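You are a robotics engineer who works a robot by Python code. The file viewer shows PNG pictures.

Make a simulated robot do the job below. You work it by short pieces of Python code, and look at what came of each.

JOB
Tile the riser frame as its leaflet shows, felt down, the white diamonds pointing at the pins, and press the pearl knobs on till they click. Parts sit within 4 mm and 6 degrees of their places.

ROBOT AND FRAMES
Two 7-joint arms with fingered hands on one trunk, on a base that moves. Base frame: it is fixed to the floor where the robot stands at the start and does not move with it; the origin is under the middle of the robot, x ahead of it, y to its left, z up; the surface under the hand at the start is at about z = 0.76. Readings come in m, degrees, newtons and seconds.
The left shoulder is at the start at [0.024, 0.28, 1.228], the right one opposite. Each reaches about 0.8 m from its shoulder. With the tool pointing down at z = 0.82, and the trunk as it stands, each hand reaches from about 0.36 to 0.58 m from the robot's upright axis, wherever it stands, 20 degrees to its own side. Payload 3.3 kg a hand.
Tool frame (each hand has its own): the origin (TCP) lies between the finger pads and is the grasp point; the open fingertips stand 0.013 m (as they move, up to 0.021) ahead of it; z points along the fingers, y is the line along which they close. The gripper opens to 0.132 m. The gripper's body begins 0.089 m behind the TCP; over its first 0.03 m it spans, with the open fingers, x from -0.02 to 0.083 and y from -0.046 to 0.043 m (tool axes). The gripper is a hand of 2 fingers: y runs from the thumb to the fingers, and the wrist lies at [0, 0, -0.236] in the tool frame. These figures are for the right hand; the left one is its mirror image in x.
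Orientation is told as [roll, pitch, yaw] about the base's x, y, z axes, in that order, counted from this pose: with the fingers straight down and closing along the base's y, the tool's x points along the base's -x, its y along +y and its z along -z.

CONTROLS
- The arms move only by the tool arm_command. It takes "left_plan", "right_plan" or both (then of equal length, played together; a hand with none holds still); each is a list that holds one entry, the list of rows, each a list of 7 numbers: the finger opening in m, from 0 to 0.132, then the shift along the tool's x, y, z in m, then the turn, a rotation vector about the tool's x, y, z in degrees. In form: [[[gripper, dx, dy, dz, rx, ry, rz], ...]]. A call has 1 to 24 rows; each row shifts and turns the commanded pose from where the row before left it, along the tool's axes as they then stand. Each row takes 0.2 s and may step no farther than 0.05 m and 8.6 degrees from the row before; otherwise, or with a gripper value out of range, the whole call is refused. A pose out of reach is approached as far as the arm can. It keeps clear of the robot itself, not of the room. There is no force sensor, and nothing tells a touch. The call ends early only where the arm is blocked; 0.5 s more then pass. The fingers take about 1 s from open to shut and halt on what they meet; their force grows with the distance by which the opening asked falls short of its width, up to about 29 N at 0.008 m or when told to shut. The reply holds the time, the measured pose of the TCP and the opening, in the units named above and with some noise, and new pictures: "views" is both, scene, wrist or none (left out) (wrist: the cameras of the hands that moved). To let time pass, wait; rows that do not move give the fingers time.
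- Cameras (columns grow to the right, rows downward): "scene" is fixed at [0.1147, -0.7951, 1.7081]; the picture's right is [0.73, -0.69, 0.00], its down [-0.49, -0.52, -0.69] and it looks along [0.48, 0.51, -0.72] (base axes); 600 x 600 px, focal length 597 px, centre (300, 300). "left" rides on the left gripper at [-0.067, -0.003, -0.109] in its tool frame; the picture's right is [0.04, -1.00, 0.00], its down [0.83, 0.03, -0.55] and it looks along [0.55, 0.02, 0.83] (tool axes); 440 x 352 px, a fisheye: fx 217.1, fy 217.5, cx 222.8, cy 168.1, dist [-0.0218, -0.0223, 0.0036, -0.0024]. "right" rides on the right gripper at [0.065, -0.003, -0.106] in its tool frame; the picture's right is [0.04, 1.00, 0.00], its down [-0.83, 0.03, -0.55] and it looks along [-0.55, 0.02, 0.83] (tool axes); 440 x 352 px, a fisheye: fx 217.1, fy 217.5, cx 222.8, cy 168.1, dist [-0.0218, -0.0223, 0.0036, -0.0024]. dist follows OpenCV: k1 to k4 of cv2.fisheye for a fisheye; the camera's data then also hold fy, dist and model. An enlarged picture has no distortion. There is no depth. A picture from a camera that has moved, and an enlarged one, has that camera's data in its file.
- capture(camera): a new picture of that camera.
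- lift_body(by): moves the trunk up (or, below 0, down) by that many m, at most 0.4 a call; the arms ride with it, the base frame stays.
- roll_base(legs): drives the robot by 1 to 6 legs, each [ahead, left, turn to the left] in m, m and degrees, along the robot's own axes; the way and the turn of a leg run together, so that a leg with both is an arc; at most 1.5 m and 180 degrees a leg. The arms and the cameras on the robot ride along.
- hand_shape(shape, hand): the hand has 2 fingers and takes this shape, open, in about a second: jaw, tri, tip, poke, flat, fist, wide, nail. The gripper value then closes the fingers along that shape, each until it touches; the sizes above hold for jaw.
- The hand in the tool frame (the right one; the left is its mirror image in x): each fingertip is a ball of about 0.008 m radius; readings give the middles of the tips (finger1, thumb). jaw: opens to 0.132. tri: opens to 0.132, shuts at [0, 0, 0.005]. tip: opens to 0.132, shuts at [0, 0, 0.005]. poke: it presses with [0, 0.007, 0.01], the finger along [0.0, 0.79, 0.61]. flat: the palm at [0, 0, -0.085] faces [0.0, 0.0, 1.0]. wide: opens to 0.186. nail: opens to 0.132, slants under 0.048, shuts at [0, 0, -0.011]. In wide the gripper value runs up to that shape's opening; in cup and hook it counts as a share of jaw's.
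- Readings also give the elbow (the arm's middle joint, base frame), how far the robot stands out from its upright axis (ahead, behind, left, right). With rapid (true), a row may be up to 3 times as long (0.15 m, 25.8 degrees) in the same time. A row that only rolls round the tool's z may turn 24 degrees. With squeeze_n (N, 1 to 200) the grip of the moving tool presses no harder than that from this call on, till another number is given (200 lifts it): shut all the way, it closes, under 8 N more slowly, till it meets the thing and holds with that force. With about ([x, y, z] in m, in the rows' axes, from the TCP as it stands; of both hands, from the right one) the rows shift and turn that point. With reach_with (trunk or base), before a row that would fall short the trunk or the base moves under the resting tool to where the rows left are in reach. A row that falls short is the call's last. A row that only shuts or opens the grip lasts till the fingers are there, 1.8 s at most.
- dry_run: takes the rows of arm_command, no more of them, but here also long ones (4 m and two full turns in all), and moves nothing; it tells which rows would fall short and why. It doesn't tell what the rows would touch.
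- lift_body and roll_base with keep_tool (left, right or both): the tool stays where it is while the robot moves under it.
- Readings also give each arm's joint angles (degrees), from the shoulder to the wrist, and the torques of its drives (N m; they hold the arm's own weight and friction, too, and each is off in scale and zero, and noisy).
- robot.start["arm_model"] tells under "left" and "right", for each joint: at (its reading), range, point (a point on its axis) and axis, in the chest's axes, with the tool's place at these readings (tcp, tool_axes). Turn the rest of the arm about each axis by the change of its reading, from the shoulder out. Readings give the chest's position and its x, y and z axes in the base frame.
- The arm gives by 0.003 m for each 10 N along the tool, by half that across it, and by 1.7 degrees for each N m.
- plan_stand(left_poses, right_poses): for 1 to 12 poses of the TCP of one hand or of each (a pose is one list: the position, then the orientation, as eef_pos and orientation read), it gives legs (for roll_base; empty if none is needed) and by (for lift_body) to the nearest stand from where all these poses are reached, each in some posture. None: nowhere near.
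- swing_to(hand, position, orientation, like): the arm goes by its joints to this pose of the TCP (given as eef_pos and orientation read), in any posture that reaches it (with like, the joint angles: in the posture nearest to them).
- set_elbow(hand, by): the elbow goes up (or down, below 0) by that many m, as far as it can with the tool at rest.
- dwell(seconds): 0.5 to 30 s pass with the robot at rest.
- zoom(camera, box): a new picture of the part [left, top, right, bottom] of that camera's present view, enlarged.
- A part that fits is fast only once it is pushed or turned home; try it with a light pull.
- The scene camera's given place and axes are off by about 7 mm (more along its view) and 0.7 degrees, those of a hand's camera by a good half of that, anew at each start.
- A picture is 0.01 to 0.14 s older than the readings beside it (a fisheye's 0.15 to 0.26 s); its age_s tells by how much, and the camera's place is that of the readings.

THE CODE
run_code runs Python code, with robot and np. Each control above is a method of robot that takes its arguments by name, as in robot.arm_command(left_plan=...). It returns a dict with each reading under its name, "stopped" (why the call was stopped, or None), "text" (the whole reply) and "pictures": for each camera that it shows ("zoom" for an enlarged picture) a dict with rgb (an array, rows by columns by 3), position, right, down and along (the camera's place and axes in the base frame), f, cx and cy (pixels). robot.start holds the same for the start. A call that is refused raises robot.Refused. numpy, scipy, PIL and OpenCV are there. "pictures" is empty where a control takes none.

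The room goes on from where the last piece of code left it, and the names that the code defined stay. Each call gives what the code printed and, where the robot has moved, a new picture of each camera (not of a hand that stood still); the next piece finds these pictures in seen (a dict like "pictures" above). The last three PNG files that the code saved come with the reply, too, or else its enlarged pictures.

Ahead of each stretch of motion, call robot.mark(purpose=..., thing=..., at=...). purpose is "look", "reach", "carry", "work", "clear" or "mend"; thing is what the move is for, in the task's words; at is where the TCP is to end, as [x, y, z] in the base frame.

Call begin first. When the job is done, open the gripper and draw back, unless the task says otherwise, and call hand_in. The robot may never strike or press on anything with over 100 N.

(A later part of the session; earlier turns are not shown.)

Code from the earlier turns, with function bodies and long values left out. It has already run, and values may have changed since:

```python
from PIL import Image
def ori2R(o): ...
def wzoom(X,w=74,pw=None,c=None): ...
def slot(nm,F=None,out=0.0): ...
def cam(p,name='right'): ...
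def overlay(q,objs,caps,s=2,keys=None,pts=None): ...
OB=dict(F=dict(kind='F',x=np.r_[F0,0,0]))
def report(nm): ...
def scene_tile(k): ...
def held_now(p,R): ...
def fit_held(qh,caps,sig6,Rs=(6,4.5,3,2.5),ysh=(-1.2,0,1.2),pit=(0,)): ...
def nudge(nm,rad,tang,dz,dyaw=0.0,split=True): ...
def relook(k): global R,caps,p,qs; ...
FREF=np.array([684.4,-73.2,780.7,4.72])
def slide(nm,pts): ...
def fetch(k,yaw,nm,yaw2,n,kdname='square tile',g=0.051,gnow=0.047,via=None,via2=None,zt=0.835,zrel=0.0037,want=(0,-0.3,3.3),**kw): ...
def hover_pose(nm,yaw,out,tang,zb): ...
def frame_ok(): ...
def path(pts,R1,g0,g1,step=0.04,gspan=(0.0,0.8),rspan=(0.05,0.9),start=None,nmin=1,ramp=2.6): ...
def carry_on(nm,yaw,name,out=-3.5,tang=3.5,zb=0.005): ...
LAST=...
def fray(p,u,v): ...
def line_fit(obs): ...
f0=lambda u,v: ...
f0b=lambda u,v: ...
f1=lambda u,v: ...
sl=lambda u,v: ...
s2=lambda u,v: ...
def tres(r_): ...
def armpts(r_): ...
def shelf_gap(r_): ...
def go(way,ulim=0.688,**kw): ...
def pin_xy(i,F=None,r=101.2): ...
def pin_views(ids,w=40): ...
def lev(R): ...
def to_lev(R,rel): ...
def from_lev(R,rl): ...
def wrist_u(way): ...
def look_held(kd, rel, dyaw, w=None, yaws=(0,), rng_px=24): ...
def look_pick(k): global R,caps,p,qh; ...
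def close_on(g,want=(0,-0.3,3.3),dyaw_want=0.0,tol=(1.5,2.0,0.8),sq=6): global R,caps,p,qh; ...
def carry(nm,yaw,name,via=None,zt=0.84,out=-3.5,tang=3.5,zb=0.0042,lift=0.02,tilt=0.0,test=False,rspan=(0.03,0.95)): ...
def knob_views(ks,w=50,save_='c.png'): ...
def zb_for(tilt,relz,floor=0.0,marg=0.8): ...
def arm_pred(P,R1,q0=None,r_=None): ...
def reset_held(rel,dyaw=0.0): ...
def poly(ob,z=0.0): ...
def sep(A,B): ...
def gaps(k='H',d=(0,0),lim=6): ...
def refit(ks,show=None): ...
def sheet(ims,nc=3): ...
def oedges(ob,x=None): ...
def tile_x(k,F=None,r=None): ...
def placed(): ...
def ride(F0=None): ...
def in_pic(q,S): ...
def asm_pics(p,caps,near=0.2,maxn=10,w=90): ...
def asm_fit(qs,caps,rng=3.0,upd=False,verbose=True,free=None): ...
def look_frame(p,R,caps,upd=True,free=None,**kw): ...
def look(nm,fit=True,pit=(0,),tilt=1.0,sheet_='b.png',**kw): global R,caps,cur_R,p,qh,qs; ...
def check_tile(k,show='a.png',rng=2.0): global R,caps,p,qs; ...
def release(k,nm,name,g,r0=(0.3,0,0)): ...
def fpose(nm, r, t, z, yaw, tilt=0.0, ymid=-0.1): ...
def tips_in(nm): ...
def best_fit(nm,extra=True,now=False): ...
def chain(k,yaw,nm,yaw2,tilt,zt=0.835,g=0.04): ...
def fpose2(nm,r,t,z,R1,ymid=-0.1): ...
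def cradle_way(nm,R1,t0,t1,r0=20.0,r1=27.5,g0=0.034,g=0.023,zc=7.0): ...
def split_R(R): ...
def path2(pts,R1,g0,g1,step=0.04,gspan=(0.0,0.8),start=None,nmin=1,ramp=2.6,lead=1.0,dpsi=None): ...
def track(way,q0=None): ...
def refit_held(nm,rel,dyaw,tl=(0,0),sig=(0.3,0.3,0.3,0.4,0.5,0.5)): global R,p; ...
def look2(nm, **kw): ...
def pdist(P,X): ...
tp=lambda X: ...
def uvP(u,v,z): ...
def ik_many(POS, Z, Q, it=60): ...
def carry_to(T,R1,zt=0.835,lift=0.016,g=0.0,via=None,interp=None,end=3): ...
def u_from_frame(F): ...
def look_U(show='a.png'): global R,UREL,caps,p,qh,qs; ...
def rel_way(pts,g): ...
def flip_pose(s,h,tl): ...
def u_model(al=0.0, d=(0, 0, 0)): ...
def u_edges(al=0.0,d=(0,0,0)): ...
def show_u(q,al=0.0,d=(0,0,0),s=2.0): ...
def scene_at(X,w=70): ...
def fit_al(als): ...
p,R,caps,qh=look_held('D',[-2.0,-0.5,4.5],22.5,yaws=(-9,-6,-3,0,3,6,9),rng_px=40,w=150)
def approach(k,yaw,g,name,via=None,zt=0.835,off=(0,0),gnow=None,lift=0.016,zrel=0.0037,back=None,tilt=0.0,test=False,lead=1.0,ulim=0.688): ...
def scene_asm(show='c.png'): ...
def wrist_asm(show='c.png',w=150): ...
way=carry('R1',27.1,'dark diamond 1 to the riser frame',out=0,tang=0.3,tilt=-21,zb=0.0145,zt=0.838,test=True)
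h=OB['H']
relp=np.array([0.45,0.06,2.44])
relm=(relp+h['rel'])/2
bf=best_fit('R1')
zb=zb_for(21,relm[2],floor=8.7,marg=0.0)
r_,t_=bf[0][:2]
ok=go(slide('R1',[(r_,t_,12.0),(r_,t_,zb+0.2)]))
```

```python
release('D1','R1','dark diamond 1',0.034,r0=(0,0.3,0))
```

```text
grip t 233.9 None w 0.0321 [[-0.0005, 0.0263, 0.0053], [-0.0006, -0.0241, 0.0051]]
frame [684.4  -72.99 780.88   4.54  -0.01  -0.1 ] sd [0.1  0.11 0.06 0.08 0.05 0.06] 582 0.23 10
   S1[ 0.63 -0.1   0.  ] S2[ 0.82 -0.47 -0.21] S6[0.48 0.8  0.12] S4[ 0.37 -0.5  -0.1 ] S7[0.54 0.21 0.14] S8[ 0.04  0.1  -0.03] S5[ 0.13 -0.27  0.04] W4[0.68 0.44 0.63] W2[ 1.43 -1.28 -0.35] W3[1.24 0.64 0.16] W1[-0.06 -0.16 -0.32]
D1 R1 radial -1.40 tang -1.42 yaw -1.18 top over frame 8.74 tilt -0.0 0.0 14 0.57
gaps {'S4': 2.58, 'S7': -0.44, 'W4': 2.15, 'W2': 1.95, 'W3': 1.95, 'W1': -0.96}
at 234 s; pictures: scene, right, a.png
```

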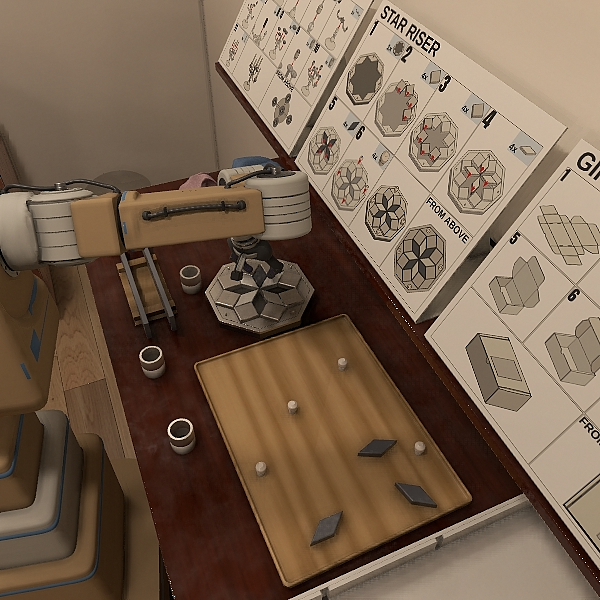

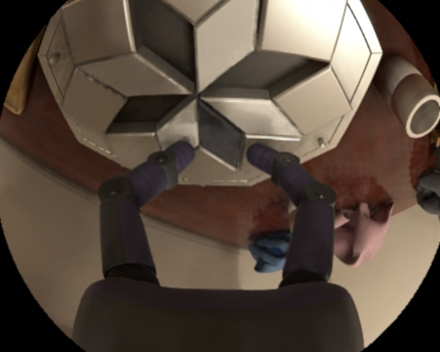

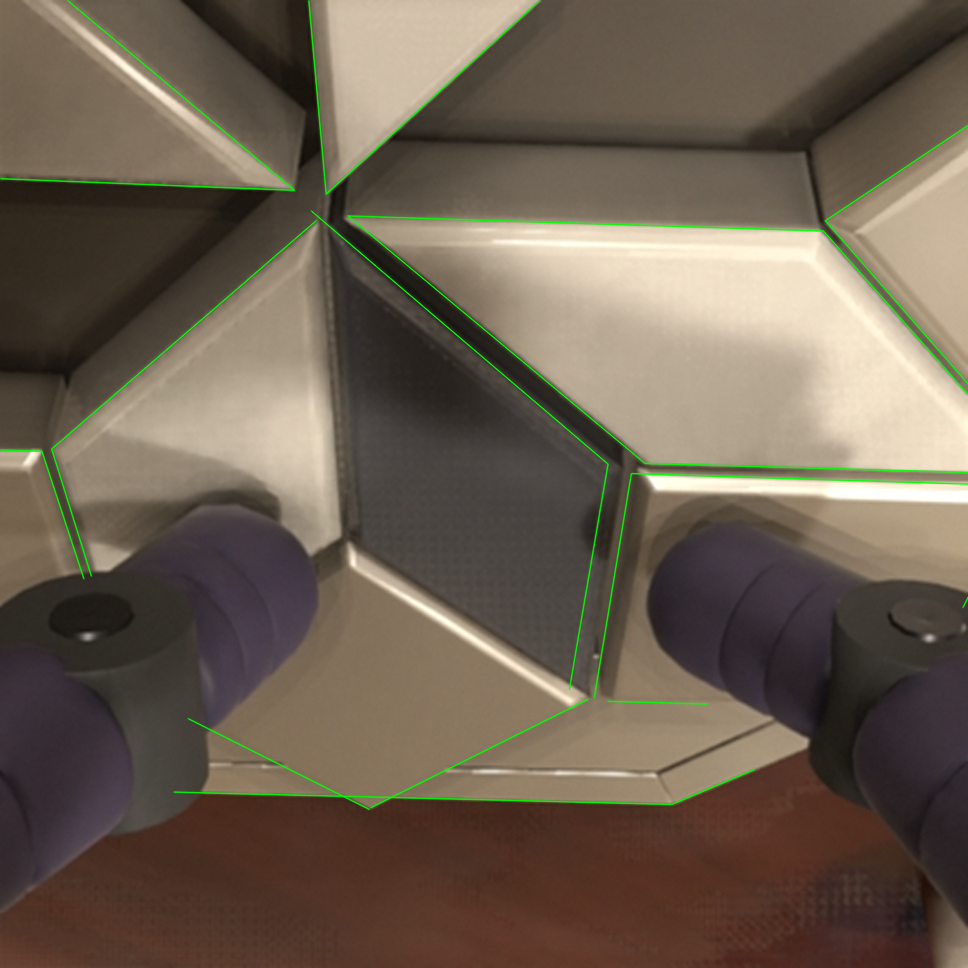

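```python
OB['D1']['rel3']=np.array([0,0.2,0.]);OB['D1']['x']=tile_x('D1')
q=cam(wzoom(OB['D1']['x'][:3]/1000,90))
def bright(im,gam=0.55): return (255*(im/255.)**gam).astype(np.uint8)
Image.fromarray(np.hstack([bright(overlay(q,{},caps,1.7)),bright(overlay(q,OB,caps,1.7))])).save('a.png')
```

```text
at 234 s; pictures: a.png
```

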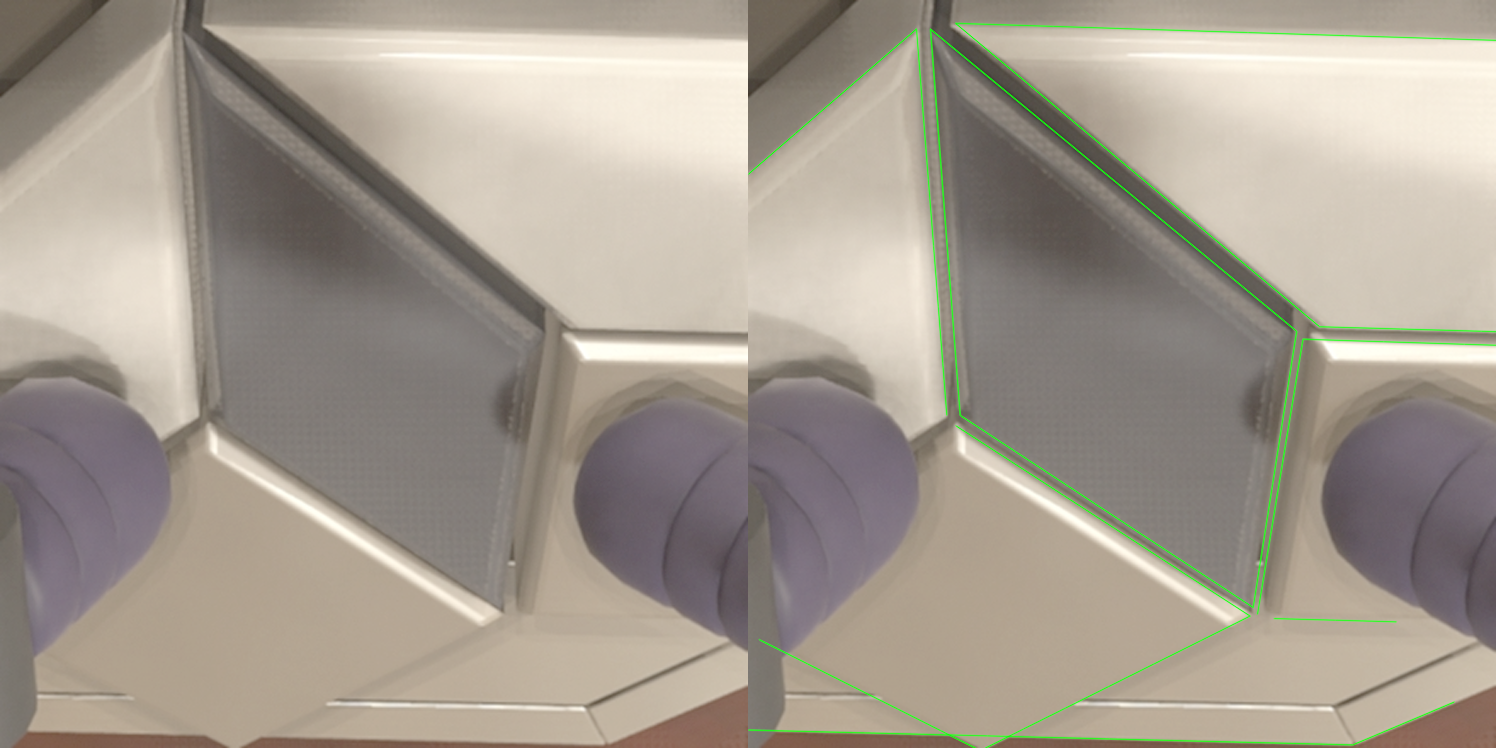

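```python
OB['D1']['rel3']=np.array([0.3,0.1,0.]);OB['D1']['sd3']=np.array([0.5,0.5,0.6]);OB['D1']['x']=tile_x('D1')
print(scene_tile('D4'))
for tl in (0,-5):
    print(tl);chain('D4',-19.7,'R5',27.1,tl)
    way=approach('D4',-19.7,0.039,'dark diamond 2',gnow=0.034,zrel=0.0027,off=(-0.3,0.5),tilt=tl,test=True,zt=0.84);q=track(way)
    c,ang=slot('R5',FREF);print(arm_pred(np.r_[c,0.83],ori2R([0,tl,27.1]),LAST['right_joint angles']),arm_pred(np.r_[c,0.802],ori2R([0,tl,27.1]),LAST['right_joint angles']))
print(np.array([w[1] for w in way]).round(3))
```

```text
scene D4 shift [-0.46 -0.37 -0.36] 56 0.19
True
0
every row is in reach
22 0.625 every row is in reach
least shelf gaps [74. 42. 54. 48.] at rows [3 0 0 0] end [  73.9  145.3 -147.    77.3  -24.5   26.2   17.6] [126. 104. 150. 218.]
(array([ 65.1,  95.6, -78.4, 107.1, -75.1,  -2. ,  41.7]), array([40., 23., 42., 48.]), np.float64(0.0)) (array([ 62.8,  93.9, -82.7, 104.8, -68.7,  -3.6,  40.6]), array([50., 17., 37., 46.]), np.float64(0.0))
-5
right hand would fall short: row 2, 3, 4 (row 2: joint 2, 3 at its end (1 is at the shoulder); short by 0.031 m and 2.0 degrees; another posture of the arm reaches the last pose; with reach_with the robot looks for a place from which the rows are in reach)
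22 0.625 right hand would fall short: row 16, 19 (row 16: joint 2, 3 at its end (1 is at the shoulder); short by 0.031 m and 3.0 degrees; another posture of the arm reaches the last pose; with reach_with the robot looks for a place from which the rows are in reach)
least shelf gaps [76. 42. 54. 48.] at rows [2 0 0 0] end [  72.9  147.  -147.    80.4  -20.4   22.9   18.9] [132. 114. 160. 226.]
(array([ 63.1,  99.7, -79.4, 113.3, -68.4,  -6.1,  43.6]), array([54., 36., 53., 55.]), np.float64(0.0)) (array([ 61.1,  97.7, -84.2, 110.8, -62. ,  -8.2,  42.1]), array([63., 30., 47., 51.]), np.float64(0.0))
[[ 0.709 -0.044  0.812]
 [ 0.709 -0.044  0.822]
 [ 0.701 -0.057  0.827]
 [ 0.686 -0.085  0.833]
 [ 0.664 -0.123  0.835]
 [ 0.641 -0.162  0.837]
 [ 0.619 -0.201  0.839]
 [ 0.597 -0.239  0.84 ]
 [ 0.575 -0.278  0.84 ]
 [ 0.553 -0.317  0.84 ]
 [ 0.531 -0.356  0.839]
 [ 0.509 -0.394  0.838]
 [ 0.487 -0.433  0.836]
 [ 0.465 -0.472  0.833]
 [ 0.443 -0.51   0.829]
 [ 0.43  -0.533  0.812]
 [ 0.425 -0.542  0.8  ]
 [ 0.425 -0.542  0.791]
 [ 0.425 -0.542  0.784]
 [ 0.425 -0.542  0.782]
 [ 0.425 -0.542  0.782]
 [ 0.425 -0.542  0.782]]
at 234 s; pictures: scene, 2252_zoom.png
```

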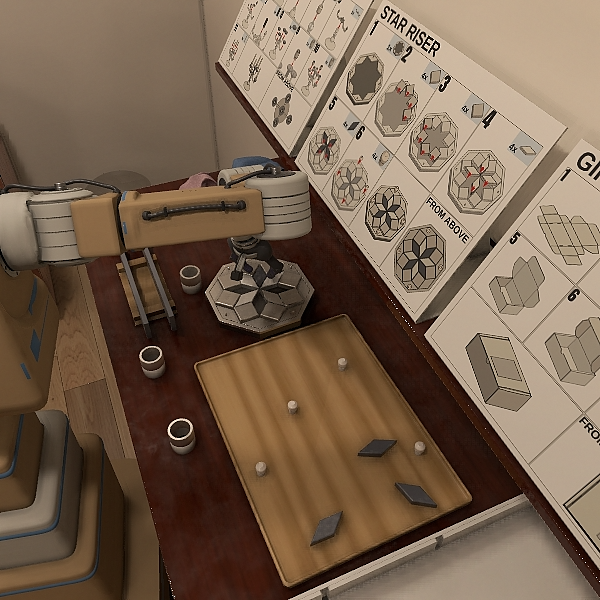

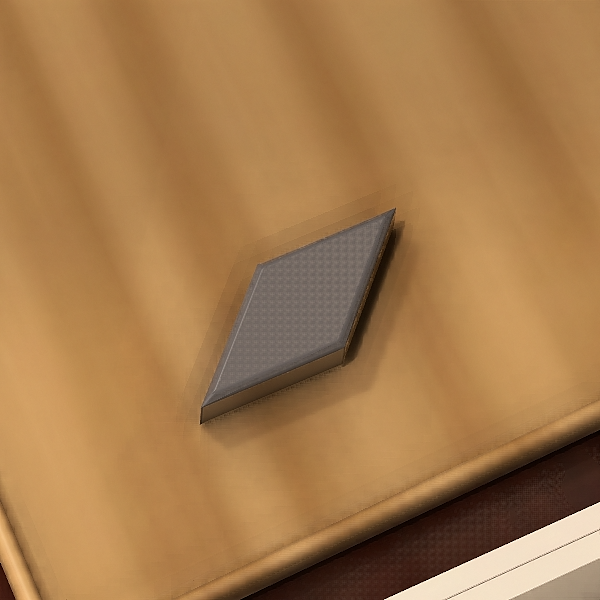

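```python
am=robot.start['arm_model']['right'];print([j['range'] for j in am['joints']] if 'joints' in am else am.keys())
for tl in (0,2,4):
    print(tl);chain('D4',-19.7,'R5',27.1,tl)
    way=approach('D4',-19.7,0.039,'dark diamond 2',gnow=0.034,zrel=0.0027,off=(-0.3,0.5),tilt=tl,test=True,zt=0.84);q=track(way)
    c,ang=slot('R5',FREF);print(arm_pred(np.r_[c,0.83],ori2R([0,tl,27.1]),LAST['right_joint angles'])[:2],arm_pred(np.r_[c,0.802],ori2R([0,tl,27.1]),LAST['right_joint angles'])[:2])
```

```text
dict_keys(['at', 'range', 'point', 'axis', 'slides', 'tcp', 'tool_axes'])
0
every row is in reach
22 0.625 every row is in reach
least shelf gaps [74. 42. 54. 48.] at rows [3 0 0 0] end [  73.9  145.3 -147.    77.3  -24.5   26.2   17.6] [126. 104. 150. 218.]
(array([ 65.1,  95.6, -78.4, 107.1, -75.1,  -2. ,  41.7]), array([40., 23., 42., 48.])) (array([ 62.8,  93.9, -82.7, 104.8, -68.7,  -3.6,  40.6]), array([50., 17., 37., 46.]))
2
every row is in reach
22 0.625 every row is in reach
least shelf gaps [73. 42. 54. 48.] at rows [3 0 0 0] end [  74.3  143.6 -147.    75.2  -26.9   28.    17.4] [118.  93. 140. 210.]
(array([ 66. ,  93.9, -78.4, 104.3, -77.6,  -0.5,  40.6]), array([35., 18., 37., 46.])) (array([ 63.6,  92.3, -82.5, 102.1, -71.3,  -2. ,  39.7]), array([46., 12., 33., 44.]))
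4
every row is in reach
22 0.625 every row is in reach
least shelf gaps [72. 42. 54. 48.] at rows [3 0 0 0] end [  75.1  142.1 -146.8   72.9  -29.8   29.8   16.6] [111.  83. 131. 202.]
(array([ 67. ,  92.2, -78.5, 101.4, -80.1,   0.8,  39.4]), array([29., 12., 33., 44.])) (array([ 64.4,  90.6, -82.4,  99.3, -73.8,  -0.4,  38.5]), array([41.,  6., 28., 42.]))
at 234 s; pictures: scene
```

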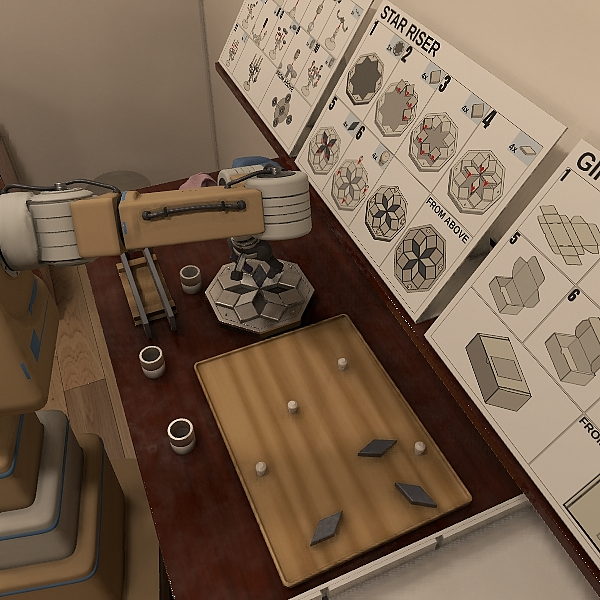

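```python
print(am['range'])
ok=approach('D4',-19.8,0.039,'dark diamond 2',gnow=0.034,zrel=0.0028,off=(-0.3,0.5),tilt=2,zt=0.84)
print(ok)
if ok: look_pick('D4')
```

```text
[[-66.0, 170.0], [-23.0, 147.0], [-147.0, 147.0], [2.0, 144.0], [-84.0, 84.0], [-115.0, 115.0], [-172.0, 172.0]]
t 238.4 stop None meas-cmd mm [ 0.4 -0.3 -0.4] deg [ 0.02 -0.02 -0.08] w 0.0361 tips [[0.0002, 0.0268, 0.0058], [0.0, -0.0277, 0.005]] q [74.1, 144.3, -146.1, 75.3, -27.7, 28.2, 16.8]
   torque left over [-0.7 -1.   0.1  0.2 -0.  -0.1] shelf gap mm [120.  96. 144. 215.]
True
held [ 424.86 -541.93  778.61    2.83    0.14    0.22] sd [0.16 0.07 0.38 0.16 0.39 0.45] 51 0.62 in hand [0.75 0.21 3.3 ] 22.71
at 238 s; pictures: scene, right, a.png
```

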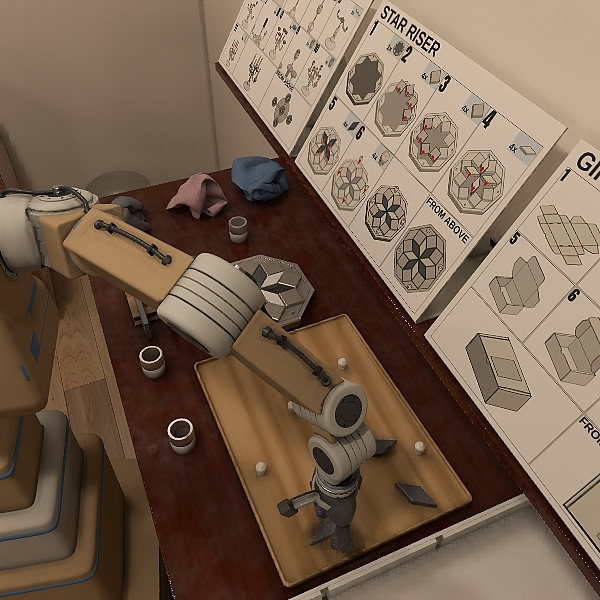

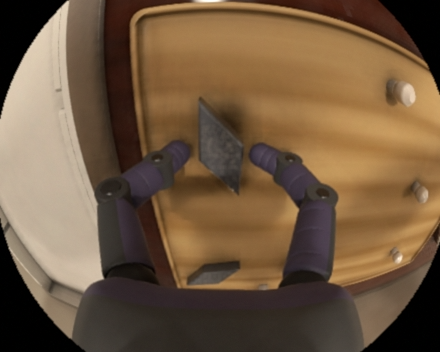

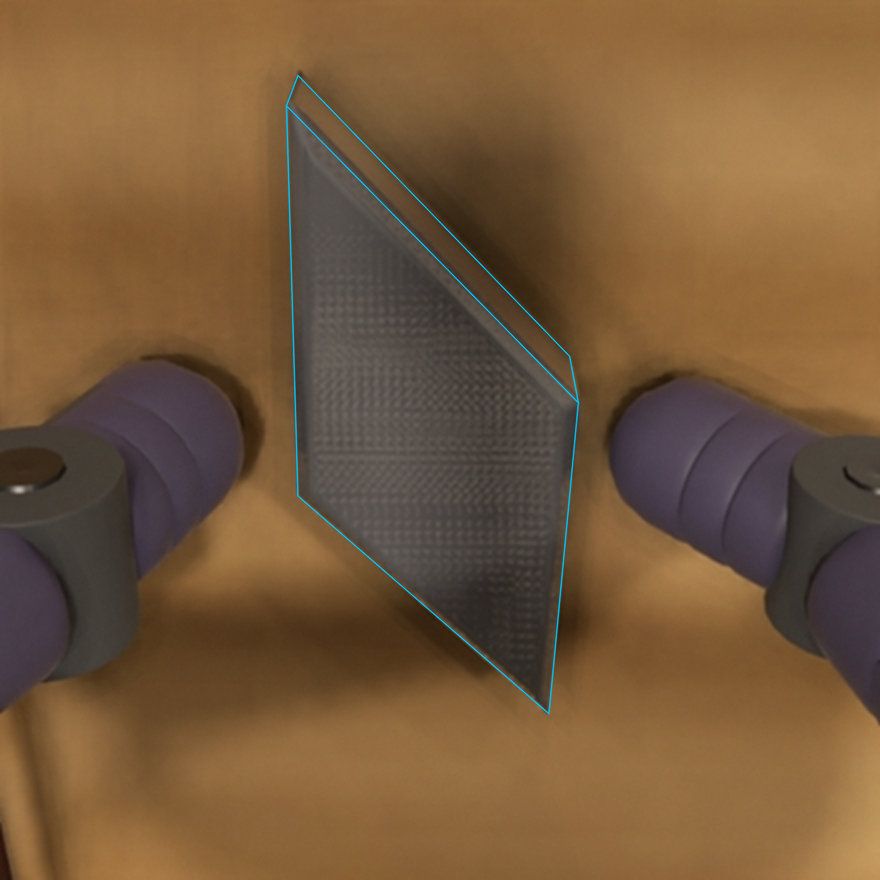

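```python
ok=close_on(0.039,want=(0,-0.3,3.3),dyaw_want=22.5)
print(ok)
bf=best_fit('R5');print(bf)
way=carry('R5',27.1,'dark diamond 2 to the riser frame',out=bf[0][0],tang=bf[0][1],tilt=2,zb=0.0135,zt=0.835,test=True);track(way)
print(np.array([w[1] for w in way]).round(3))
```

```text
grip t 239.6 None w 0.0245 [[0.0, 0.0193, 0.0051], [0.0003, -0.0206, 0.0052]]
held [ 425.   -542.55  778.26    2.8     0.16    0.11] sd [0.18 0.1  0.42 0.15 0.39 0.45] 43 0.52 in hand [ 0.59 -0.62  3.33] 22.67
True
(array([ 1.3 , -0.28, -0.2 ]), {'S3': 0.93, 'S2': 0.92, 'W4': 0.92, 'W2': 0.93, 'D1': 1.5})
20 [0.59  0.59  0.592 0.596 0.602 0.608 0.614 0.62  0.626 0.632 0.637 0.643 0.649 0.655 0.659 0.661 0.661 0.661 0.661 0.661] every row is in reach
right fingertips at the last pose, as now bent (base frame): [[0.649, -0.085, 0.805], [0.668, -0.121, 0.805]]
least shelf gaps [36. 15. 36. 47.] at rows [15 17 17 16] end [ 41.8  92.9 -59.4 102.6 -72.3  -0.7  40.2] [42. 15. 36. 47.]
[[ 0.425 -0.542  0.789]
 [ 0.425 -0.542  0.802]
 [ 0.43  -0.534  0.813]
 [ 0.443 -0.51   0.825]
 [ 0.462 -0.473  0.829]
 [ 0.482 -0.436  0.832]
 [ 0.501 -0.4    0.834]
 [ 0.521 -0.363  0.835]
 [ 0.54  -0.326  0.835]
 [ 0.56  -0.289  0.835]
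 [ 0.579 -0.252  0.835]
 [ 0.599 -0.215  0.834]
 [ 0.619 -0.178  0.834]
 [ 0.638 -0.141  0.833]
 [ 0.652 -0.115  0.83 ]
 [ 0.659 -0.103  0.825]
 [ 0.659 -0.103  0.816]
 [ 0.659 -0.103  0.81 ]
 [ 0.659 -0.103  0.81 ]
 [ 0.659 -0.103  0.81 ]]
at 240 s; pictures: scene, right, b.png
```

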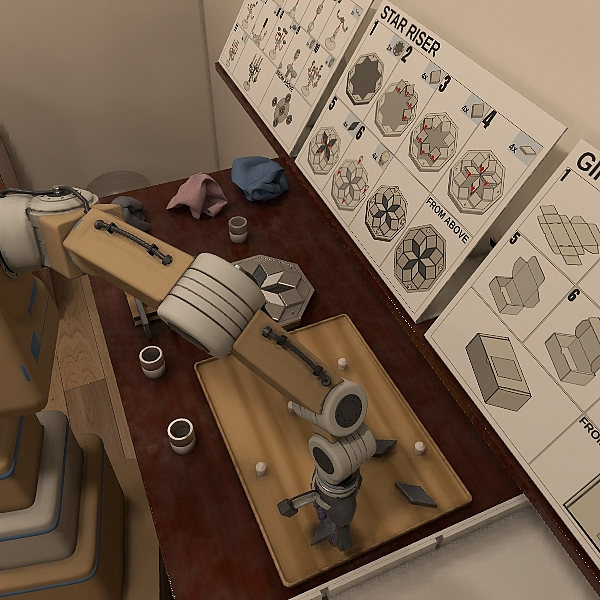

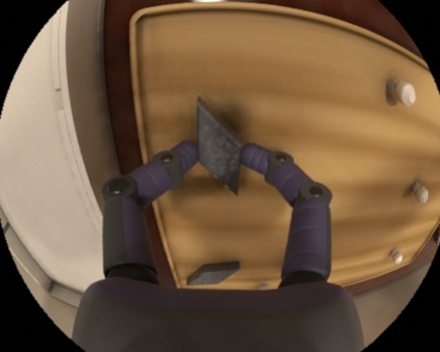

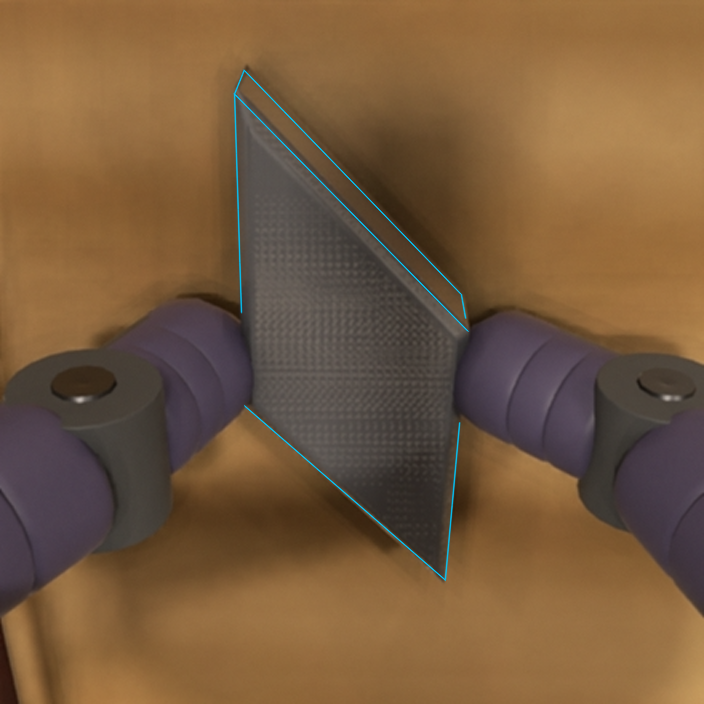

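```python
ok=carry('R5',27.1,'dark diamond 2 to the riser frame',out=bf[0][0],tang=bf[0][1],tilt=2,zb=0.0135,zt=0.835)
print(ok)
if ok: look('R5',pit=(-2,0,2))
```

```text
t 243.8 stop None meas-cmd mm [-0.5 -0.4 -1.8] deg [-0.1  -0.05  0.  ] w 0.0239 tips [[0.0, 0.0193, 0.0051], [0.0003, -0.0206, 0.0052]] q [29.1, 94.8, -49.3, 104.8, -69.4, -0.3, 41.8]
   torque left over [ 0.7  0.   0.5 -0.4 -0.2  0. ] shelf gap mm [44. 19. 39. 47.]
True
frame [685.25 -73.34 780.85   4.37   0.13   0.18] sd [0.05 0.06 0.08 0.07 0.08 0.07] 538 0.27 10
   S1[ 0.66 -0.14  0.08] S3[ 0.99 -0.35  0.02] S2[ 1.03 -0.39 -0.27] S6[0.68 0.87 0.1 ] S4[ 0.83  0.03 -0.21] S7[ 0.38  0.38 -0.01] S8[ 0.11  0.15 -0.01] S5[ 0.26 -0.46  0.11] W4[0.61 0.38 0.57] W2[ 1.35 -1.24 -0.38] W3[1.39 0.69 0.5 ] W1[-0.04 -0.19 -0.58] D1[ 0.51 -0.3  -0.11]
held [ 656.98 -104.14  806.07   49.75   -0.83   -0.92] 38 42.8 0.28 in hand [ 1.32 -0.38  2.41] 22.65
R5 radial 2.81 tang -1.21 yaw 0.38 bottom over frame top 12.42
gaps {'S3': -0.44, 'S2': 1.08, 'W4': 0.63, 'W2': 2.38, 'W3': 4.85, 'W1': 3.83, 'D1': 3.75}
at 244 s; pictures: scene, right, a.png, b.png
```

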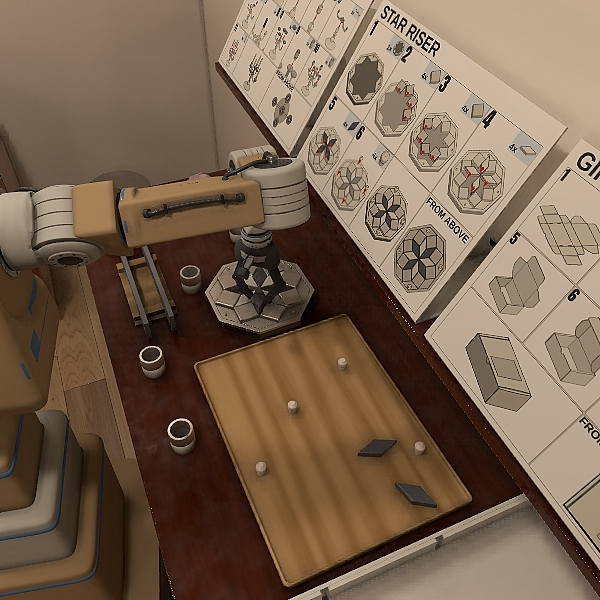

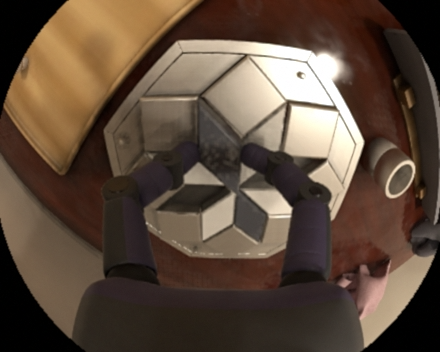

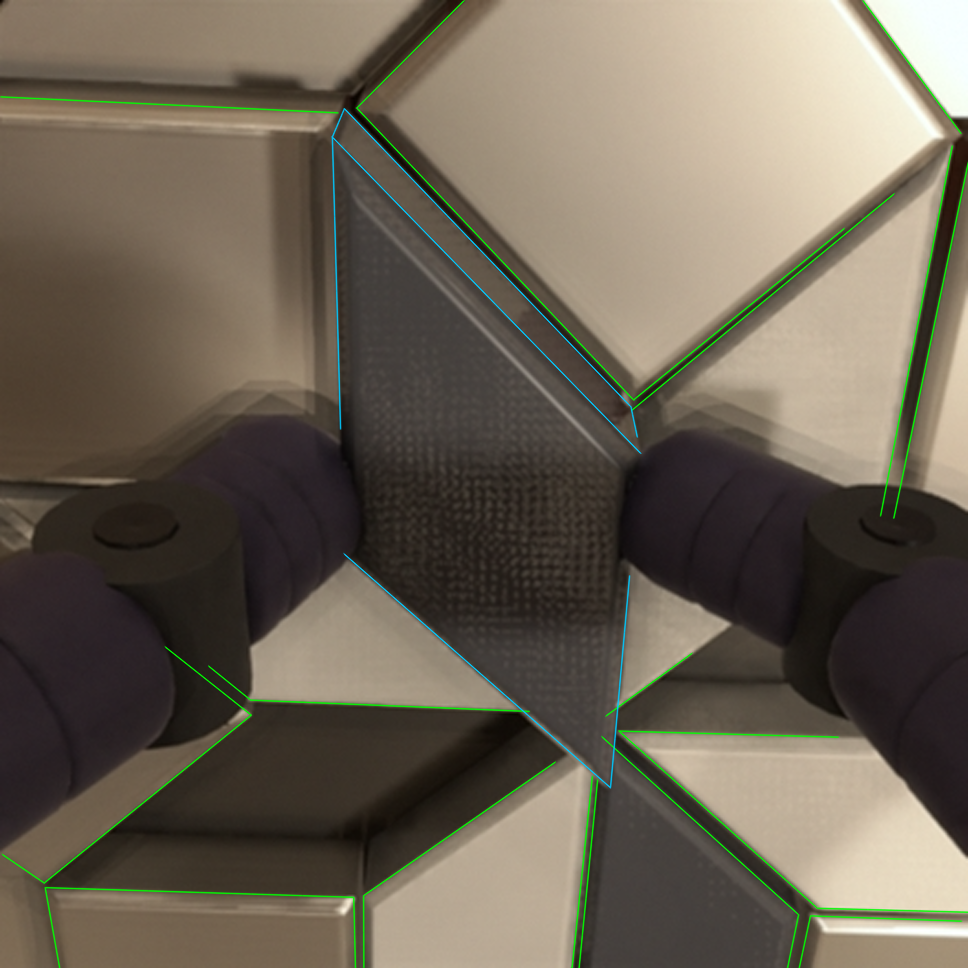

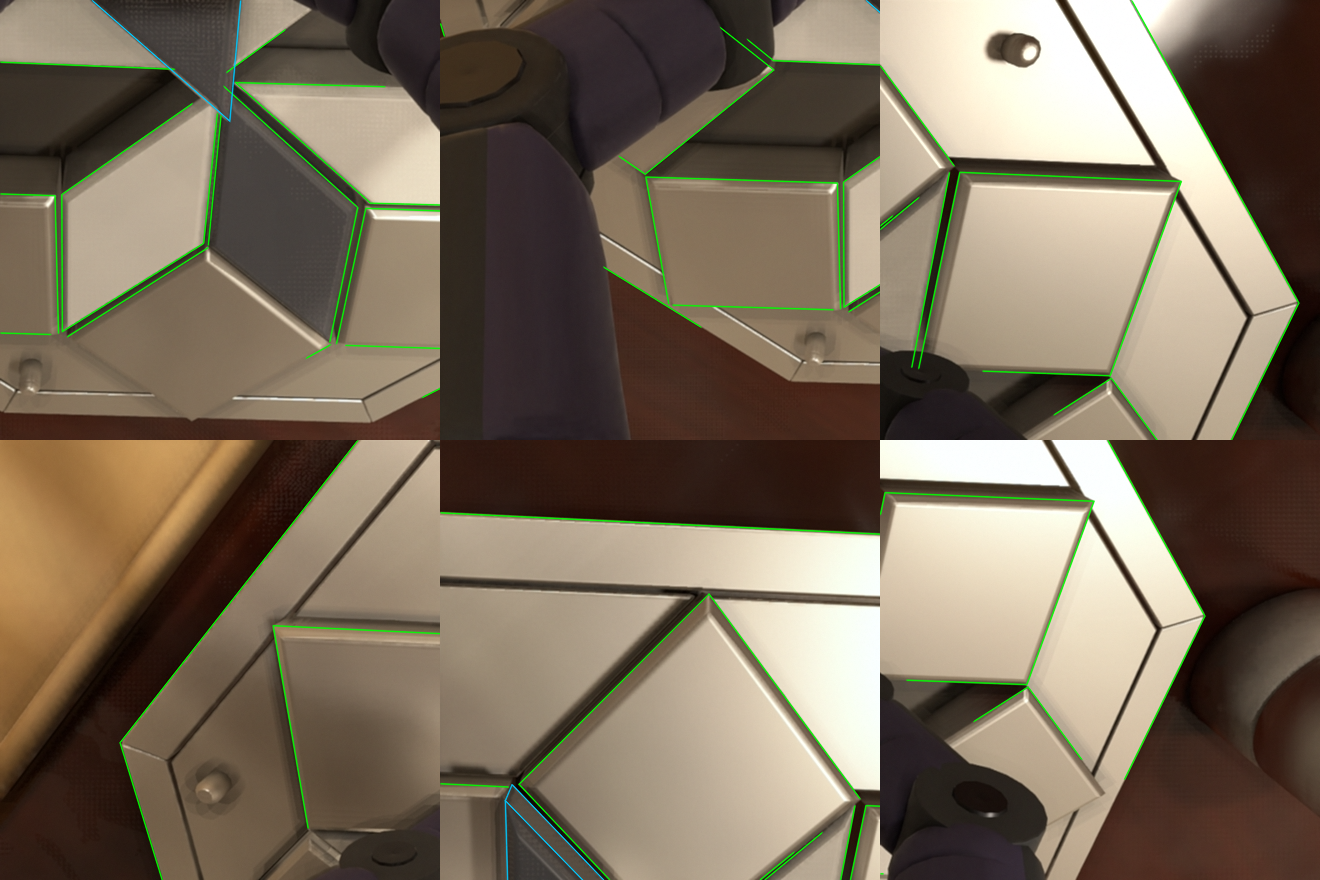

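```python
bf=best_fit('R5',now=True);print(bf,best_fit('R5'))
zb=zb_for(2,2.5,floor=8.7,marg=0.3);print(zb)
robot.mark(purpose='carry',thing='dark diamond 2 to the riser frame',at=[0.659,-0.104,0.804])
r_,t_=1.3,-0.28
ok=go(slide('R5',[(r_,t_,11.5),(r_,t_,zb)]))
if ok: look2('R5')
```

```text
(array([ 1.41, -0.22, -0.1 ]), {'S3': 0.98, 'S2': 0.98, 'W4': 0.98, 'W2': 0.98, 'D1': 1.97}) (array([ 1.32, -0.23, -0.17]), {'S3': 0.94, 'S2': 0.94, 'W4': 0.94, 'W2': 0.94, 'D1': 1.64})
8.303670754194506
t 244.7 stop None meas-cmd mm [-1.  -1.5  0.3] deg [-0.09  0.03 -0.09] w 0.0239 tips [[0.0, 0.0193, 0.0051], [0.0003, -0.0206, 0.0052]] q [29.0, 94.0, -49.4, 103.5, -69.3, -0.4, 41.4]
   torque left over [ 0.1  0.9  0.   0.1  0.  -0.1] shelf gap mm [44. 16. 36. 46.]
frame [683.14 -74.55 782.45   4.65   0.07  -0.12] sd [0.05 0.06 0.08 0.07 0.08 0.07] 555 0.19 10
   S1[ 0.79 -0.01  0.05] S3[ 1.01 -0.32 -0.02] S2[ 1.04 -0.44 -0.35] S6[0.58 0.83 0.13] S4[ 0.91  0.08 -0.21] S7[0.46 0.46 0.01] S8[ 0.11  0.19 -0.02] S5[ 0.33 -0.4   0.09] W4[0.59 0.37 0.49] W2[ 1.36 -1.27 -0.38] W3[1.37 0.74 0.5 ] W1[-0.04 -0.15 -0.55] D1[ 0.51 -0.28 -0.12]
R5 radial 0.42 tang 0.63 yaw -0.37 bottom over frame top 8.15
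gaps {'S3': 2.04, 'S2': 0.65, 'W4': 1.39, 'W2': -0.22, 'W3': 3.86, 'W1': 2.36, 'D1': 1.83}
held [ 657.91 -104.87  803.44   49.3    -1.05   -1.11] 31 0.28 in hand [ 1.39 -0.36  2.38] 22.67
R5 radial 0.43 tang 0.64 yaw -0.34 bottom over frame top 8.19
gaps {'S3': 2.06, 'S2': 0.64, 'W4': 1.41, 'W2': -0.23, 'W3': 3.85, 'W1': 2.36, 'D1': 1.83}
at 245 s; pictures: scene, right, a.png
```

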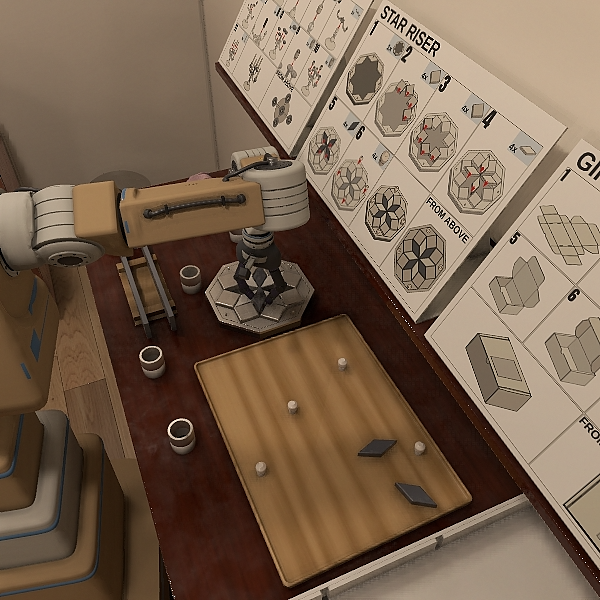

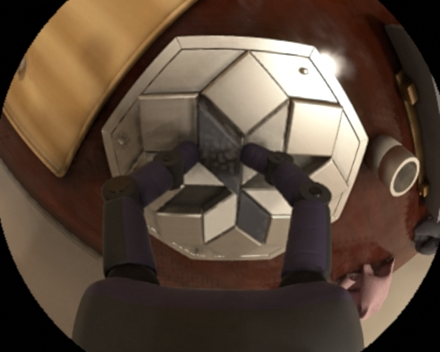

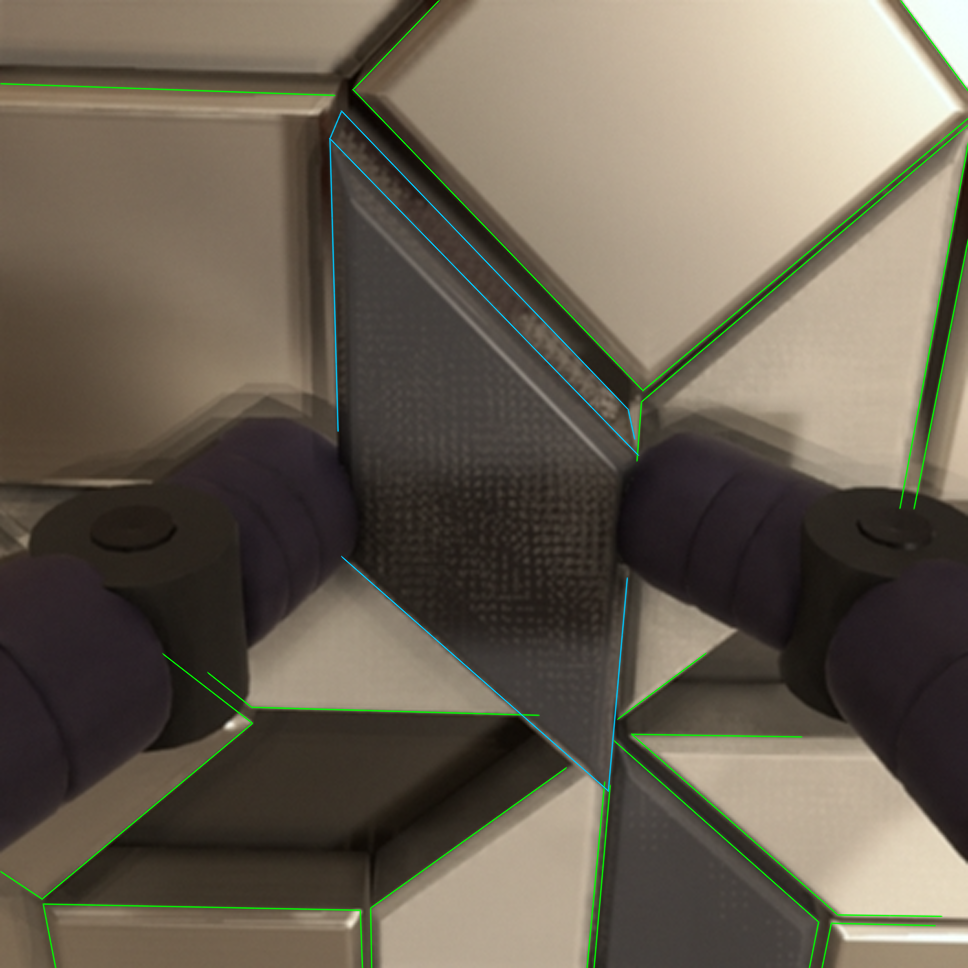

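```python
robot.mark(purpose='carry',thing='dark diamond 2 to the riser frame',at=[0.6575,-0.105,0.804])
ok=nudge('R5',0.75,-0.75,0.0,split=False)
if ok: look2('R5')
```

```text
t 245.4 stop None meas-cmd mm [-0.3 -0.1 -1.5] deg [-0.05  0.06 -0.11] w 0.0239 tips [[0.0, 0.0193, 0.0051], [0.0003, -0.0206, 0.0052]] q [28.9, 94.1, -49.5, 103.8, -69.2, -0.4, 41.6]
   torque left over [ 0.7 -0.   0.4 -0.1 -0.1 -0.1] shelf gap mm [45. 17. 37. 46.]
frame [683.57 -73.15 780.56   4.6    0.11  -0.08] sd [0.06 0.06 0.08 0.07 0.08 0.08] 540 0.2 10
   S1[ 0.85  0.05 -0.03] S3[ 1.04 -0.32 -0.04] S2[ 1.04 -0.42 -0.35] S6[0.6  0.87 0.11] S4[ 0.97  0.08 -0.21] S7[ 0.48  0.48 -0.02] S8[ 0.11  0.16 -0.01] S5[ 0.32 -0.44  0.11] W4[0.6  0.37 0.47] W2[ 1.41 -1.26 -0.34] W3[1.41 0.74 0.5 ] W1[-0.04 -0.16 -0.56] D1[ 0.51 -0.28 -0.15]
R5 radial 1.36 tang 0.16 yaw -0.34 bottom over frame top 8.26
gaps {'S3': 1.29, 'S2': 0.74, 'W4': 1.31, 'W2': 0.61, 'W3': 3.8, 'W1': 3.04, 'D1': 1.76}
held [ 657.35 -103.9   801.6    49.3    -1.04   -1.21] 36 0.31 in hand [ 1.4  -0.4   2.39] 22.7
R5 radial 1.37 tang 0.20 yaw -0.30 bottom over frame top 8.25
gaps {'S3': 1.34, 'S2': 0.68, 'W4': 1.35, 'W2': 0.57, 'W3': 3.81, 'W1': 3.06, 'D1': 1.77}
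at 245 s; pictures: scene, a.png
```

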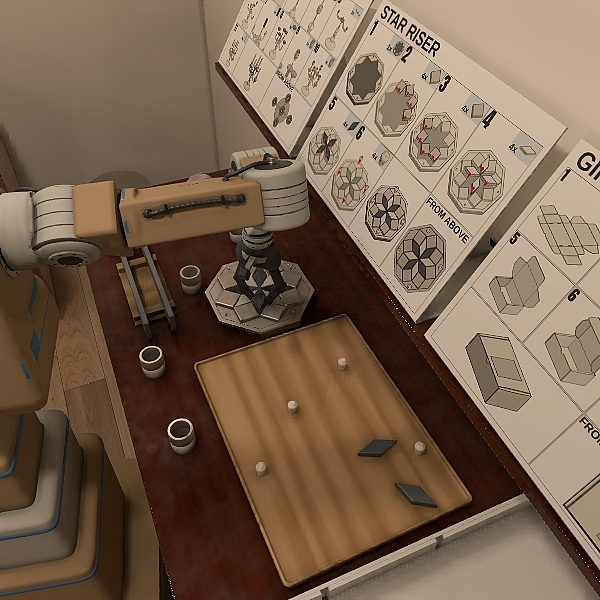

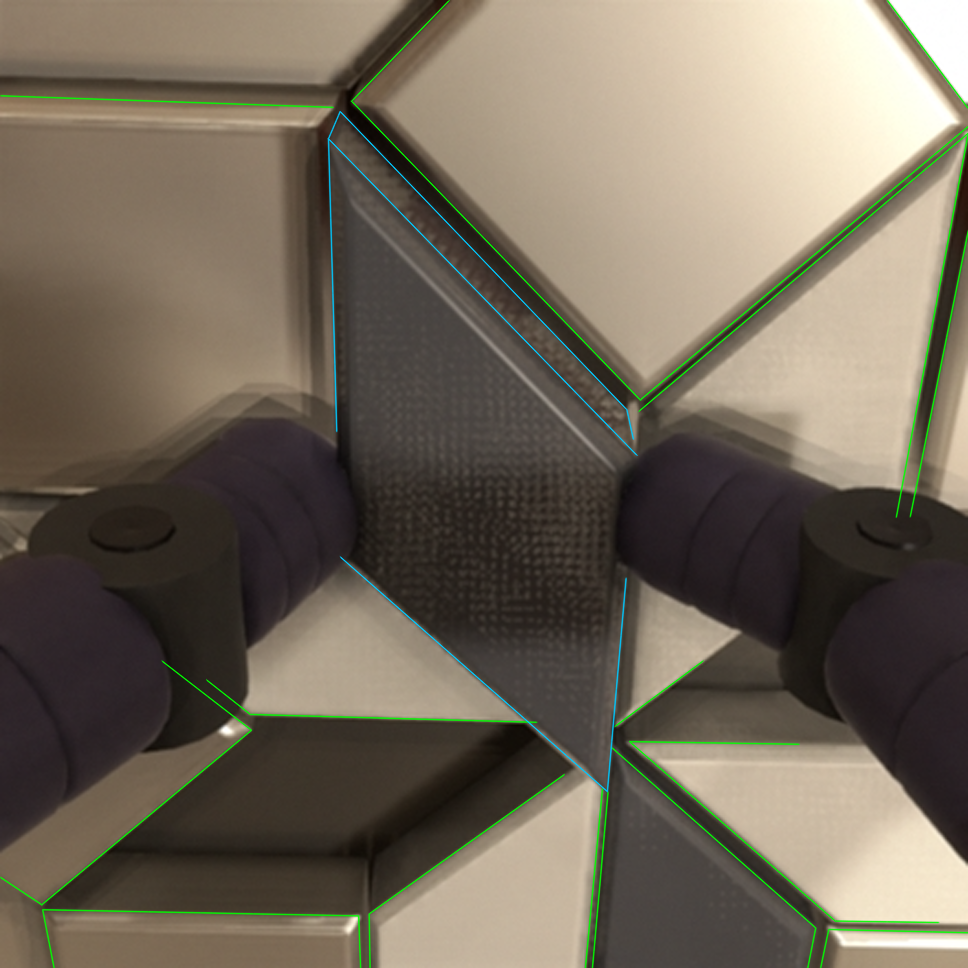

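```python
def show_dark(k,r,w=100):
    OB[k]['rel3']=np.array(r,float);OB[k]['sd3']=np.array([0.5,0.5,0.6]);OB[k]['x']=tile_x(k)
    q=cam(wzoom(OB[k]['x'][:3]/1000,w))
    Image.fromarray(np.hstack([bright(overlay(q,{},caps,1.7)),bright(overlay(q,OB,caps,1.7))])).save('b.png')
release('D4','R5','dark diamond 2',0.034,r0=(1.3,-0.1,0))
fit4=OB['D4']['rel3'].copy();show_dark('D4',(1.3,-0.1,0),120)
```

```text
grip t 246.4 None w 0.0315 [[-0.0003, 0.0244, 0.0054], [-0.0011, -0.0256, 0.0049]]
frame [683.58 -73.09 780.44   4.6    0.13  -0.09] sd [0.05 0.06 0.08 0.07 0.08 0.07] 570 0.21 10
   S1[ 0.98  0.16 -0.01] S3[ 1.   -0.37  0.04] S2[ 1.01 -0.43 -0.33] S6[0.61 0.86 0.12] S4[ 0.91  0.09 -0.22] S7[0.57 0.35 0.02] S8[ 0.12  0.2  -0.02] S5[ 0.34 -0.42  0.1 ] W4[0.61 0.43 0.46] W2[ 1.49 -1.18 -0.31] W3[1.41 0.74 0.51] W1[-0.05 -0.16 -0.55] D1[ 0.55 -0.29 -0.29]
D4 R5 radial -0.39 tang 0.37 yaw -0.30 top over frame 8.61 tilt -0.0 0.0 25 0.63
gaps {'S3': 2.14, 'S2': 1.18, 'W4': 0.8, 'W2': -0.15, 'W3': 3.29, 'W1': 1.47, 'D1': 1.35}
at 246 s; pictures: scene, right, a.png, b.png
```

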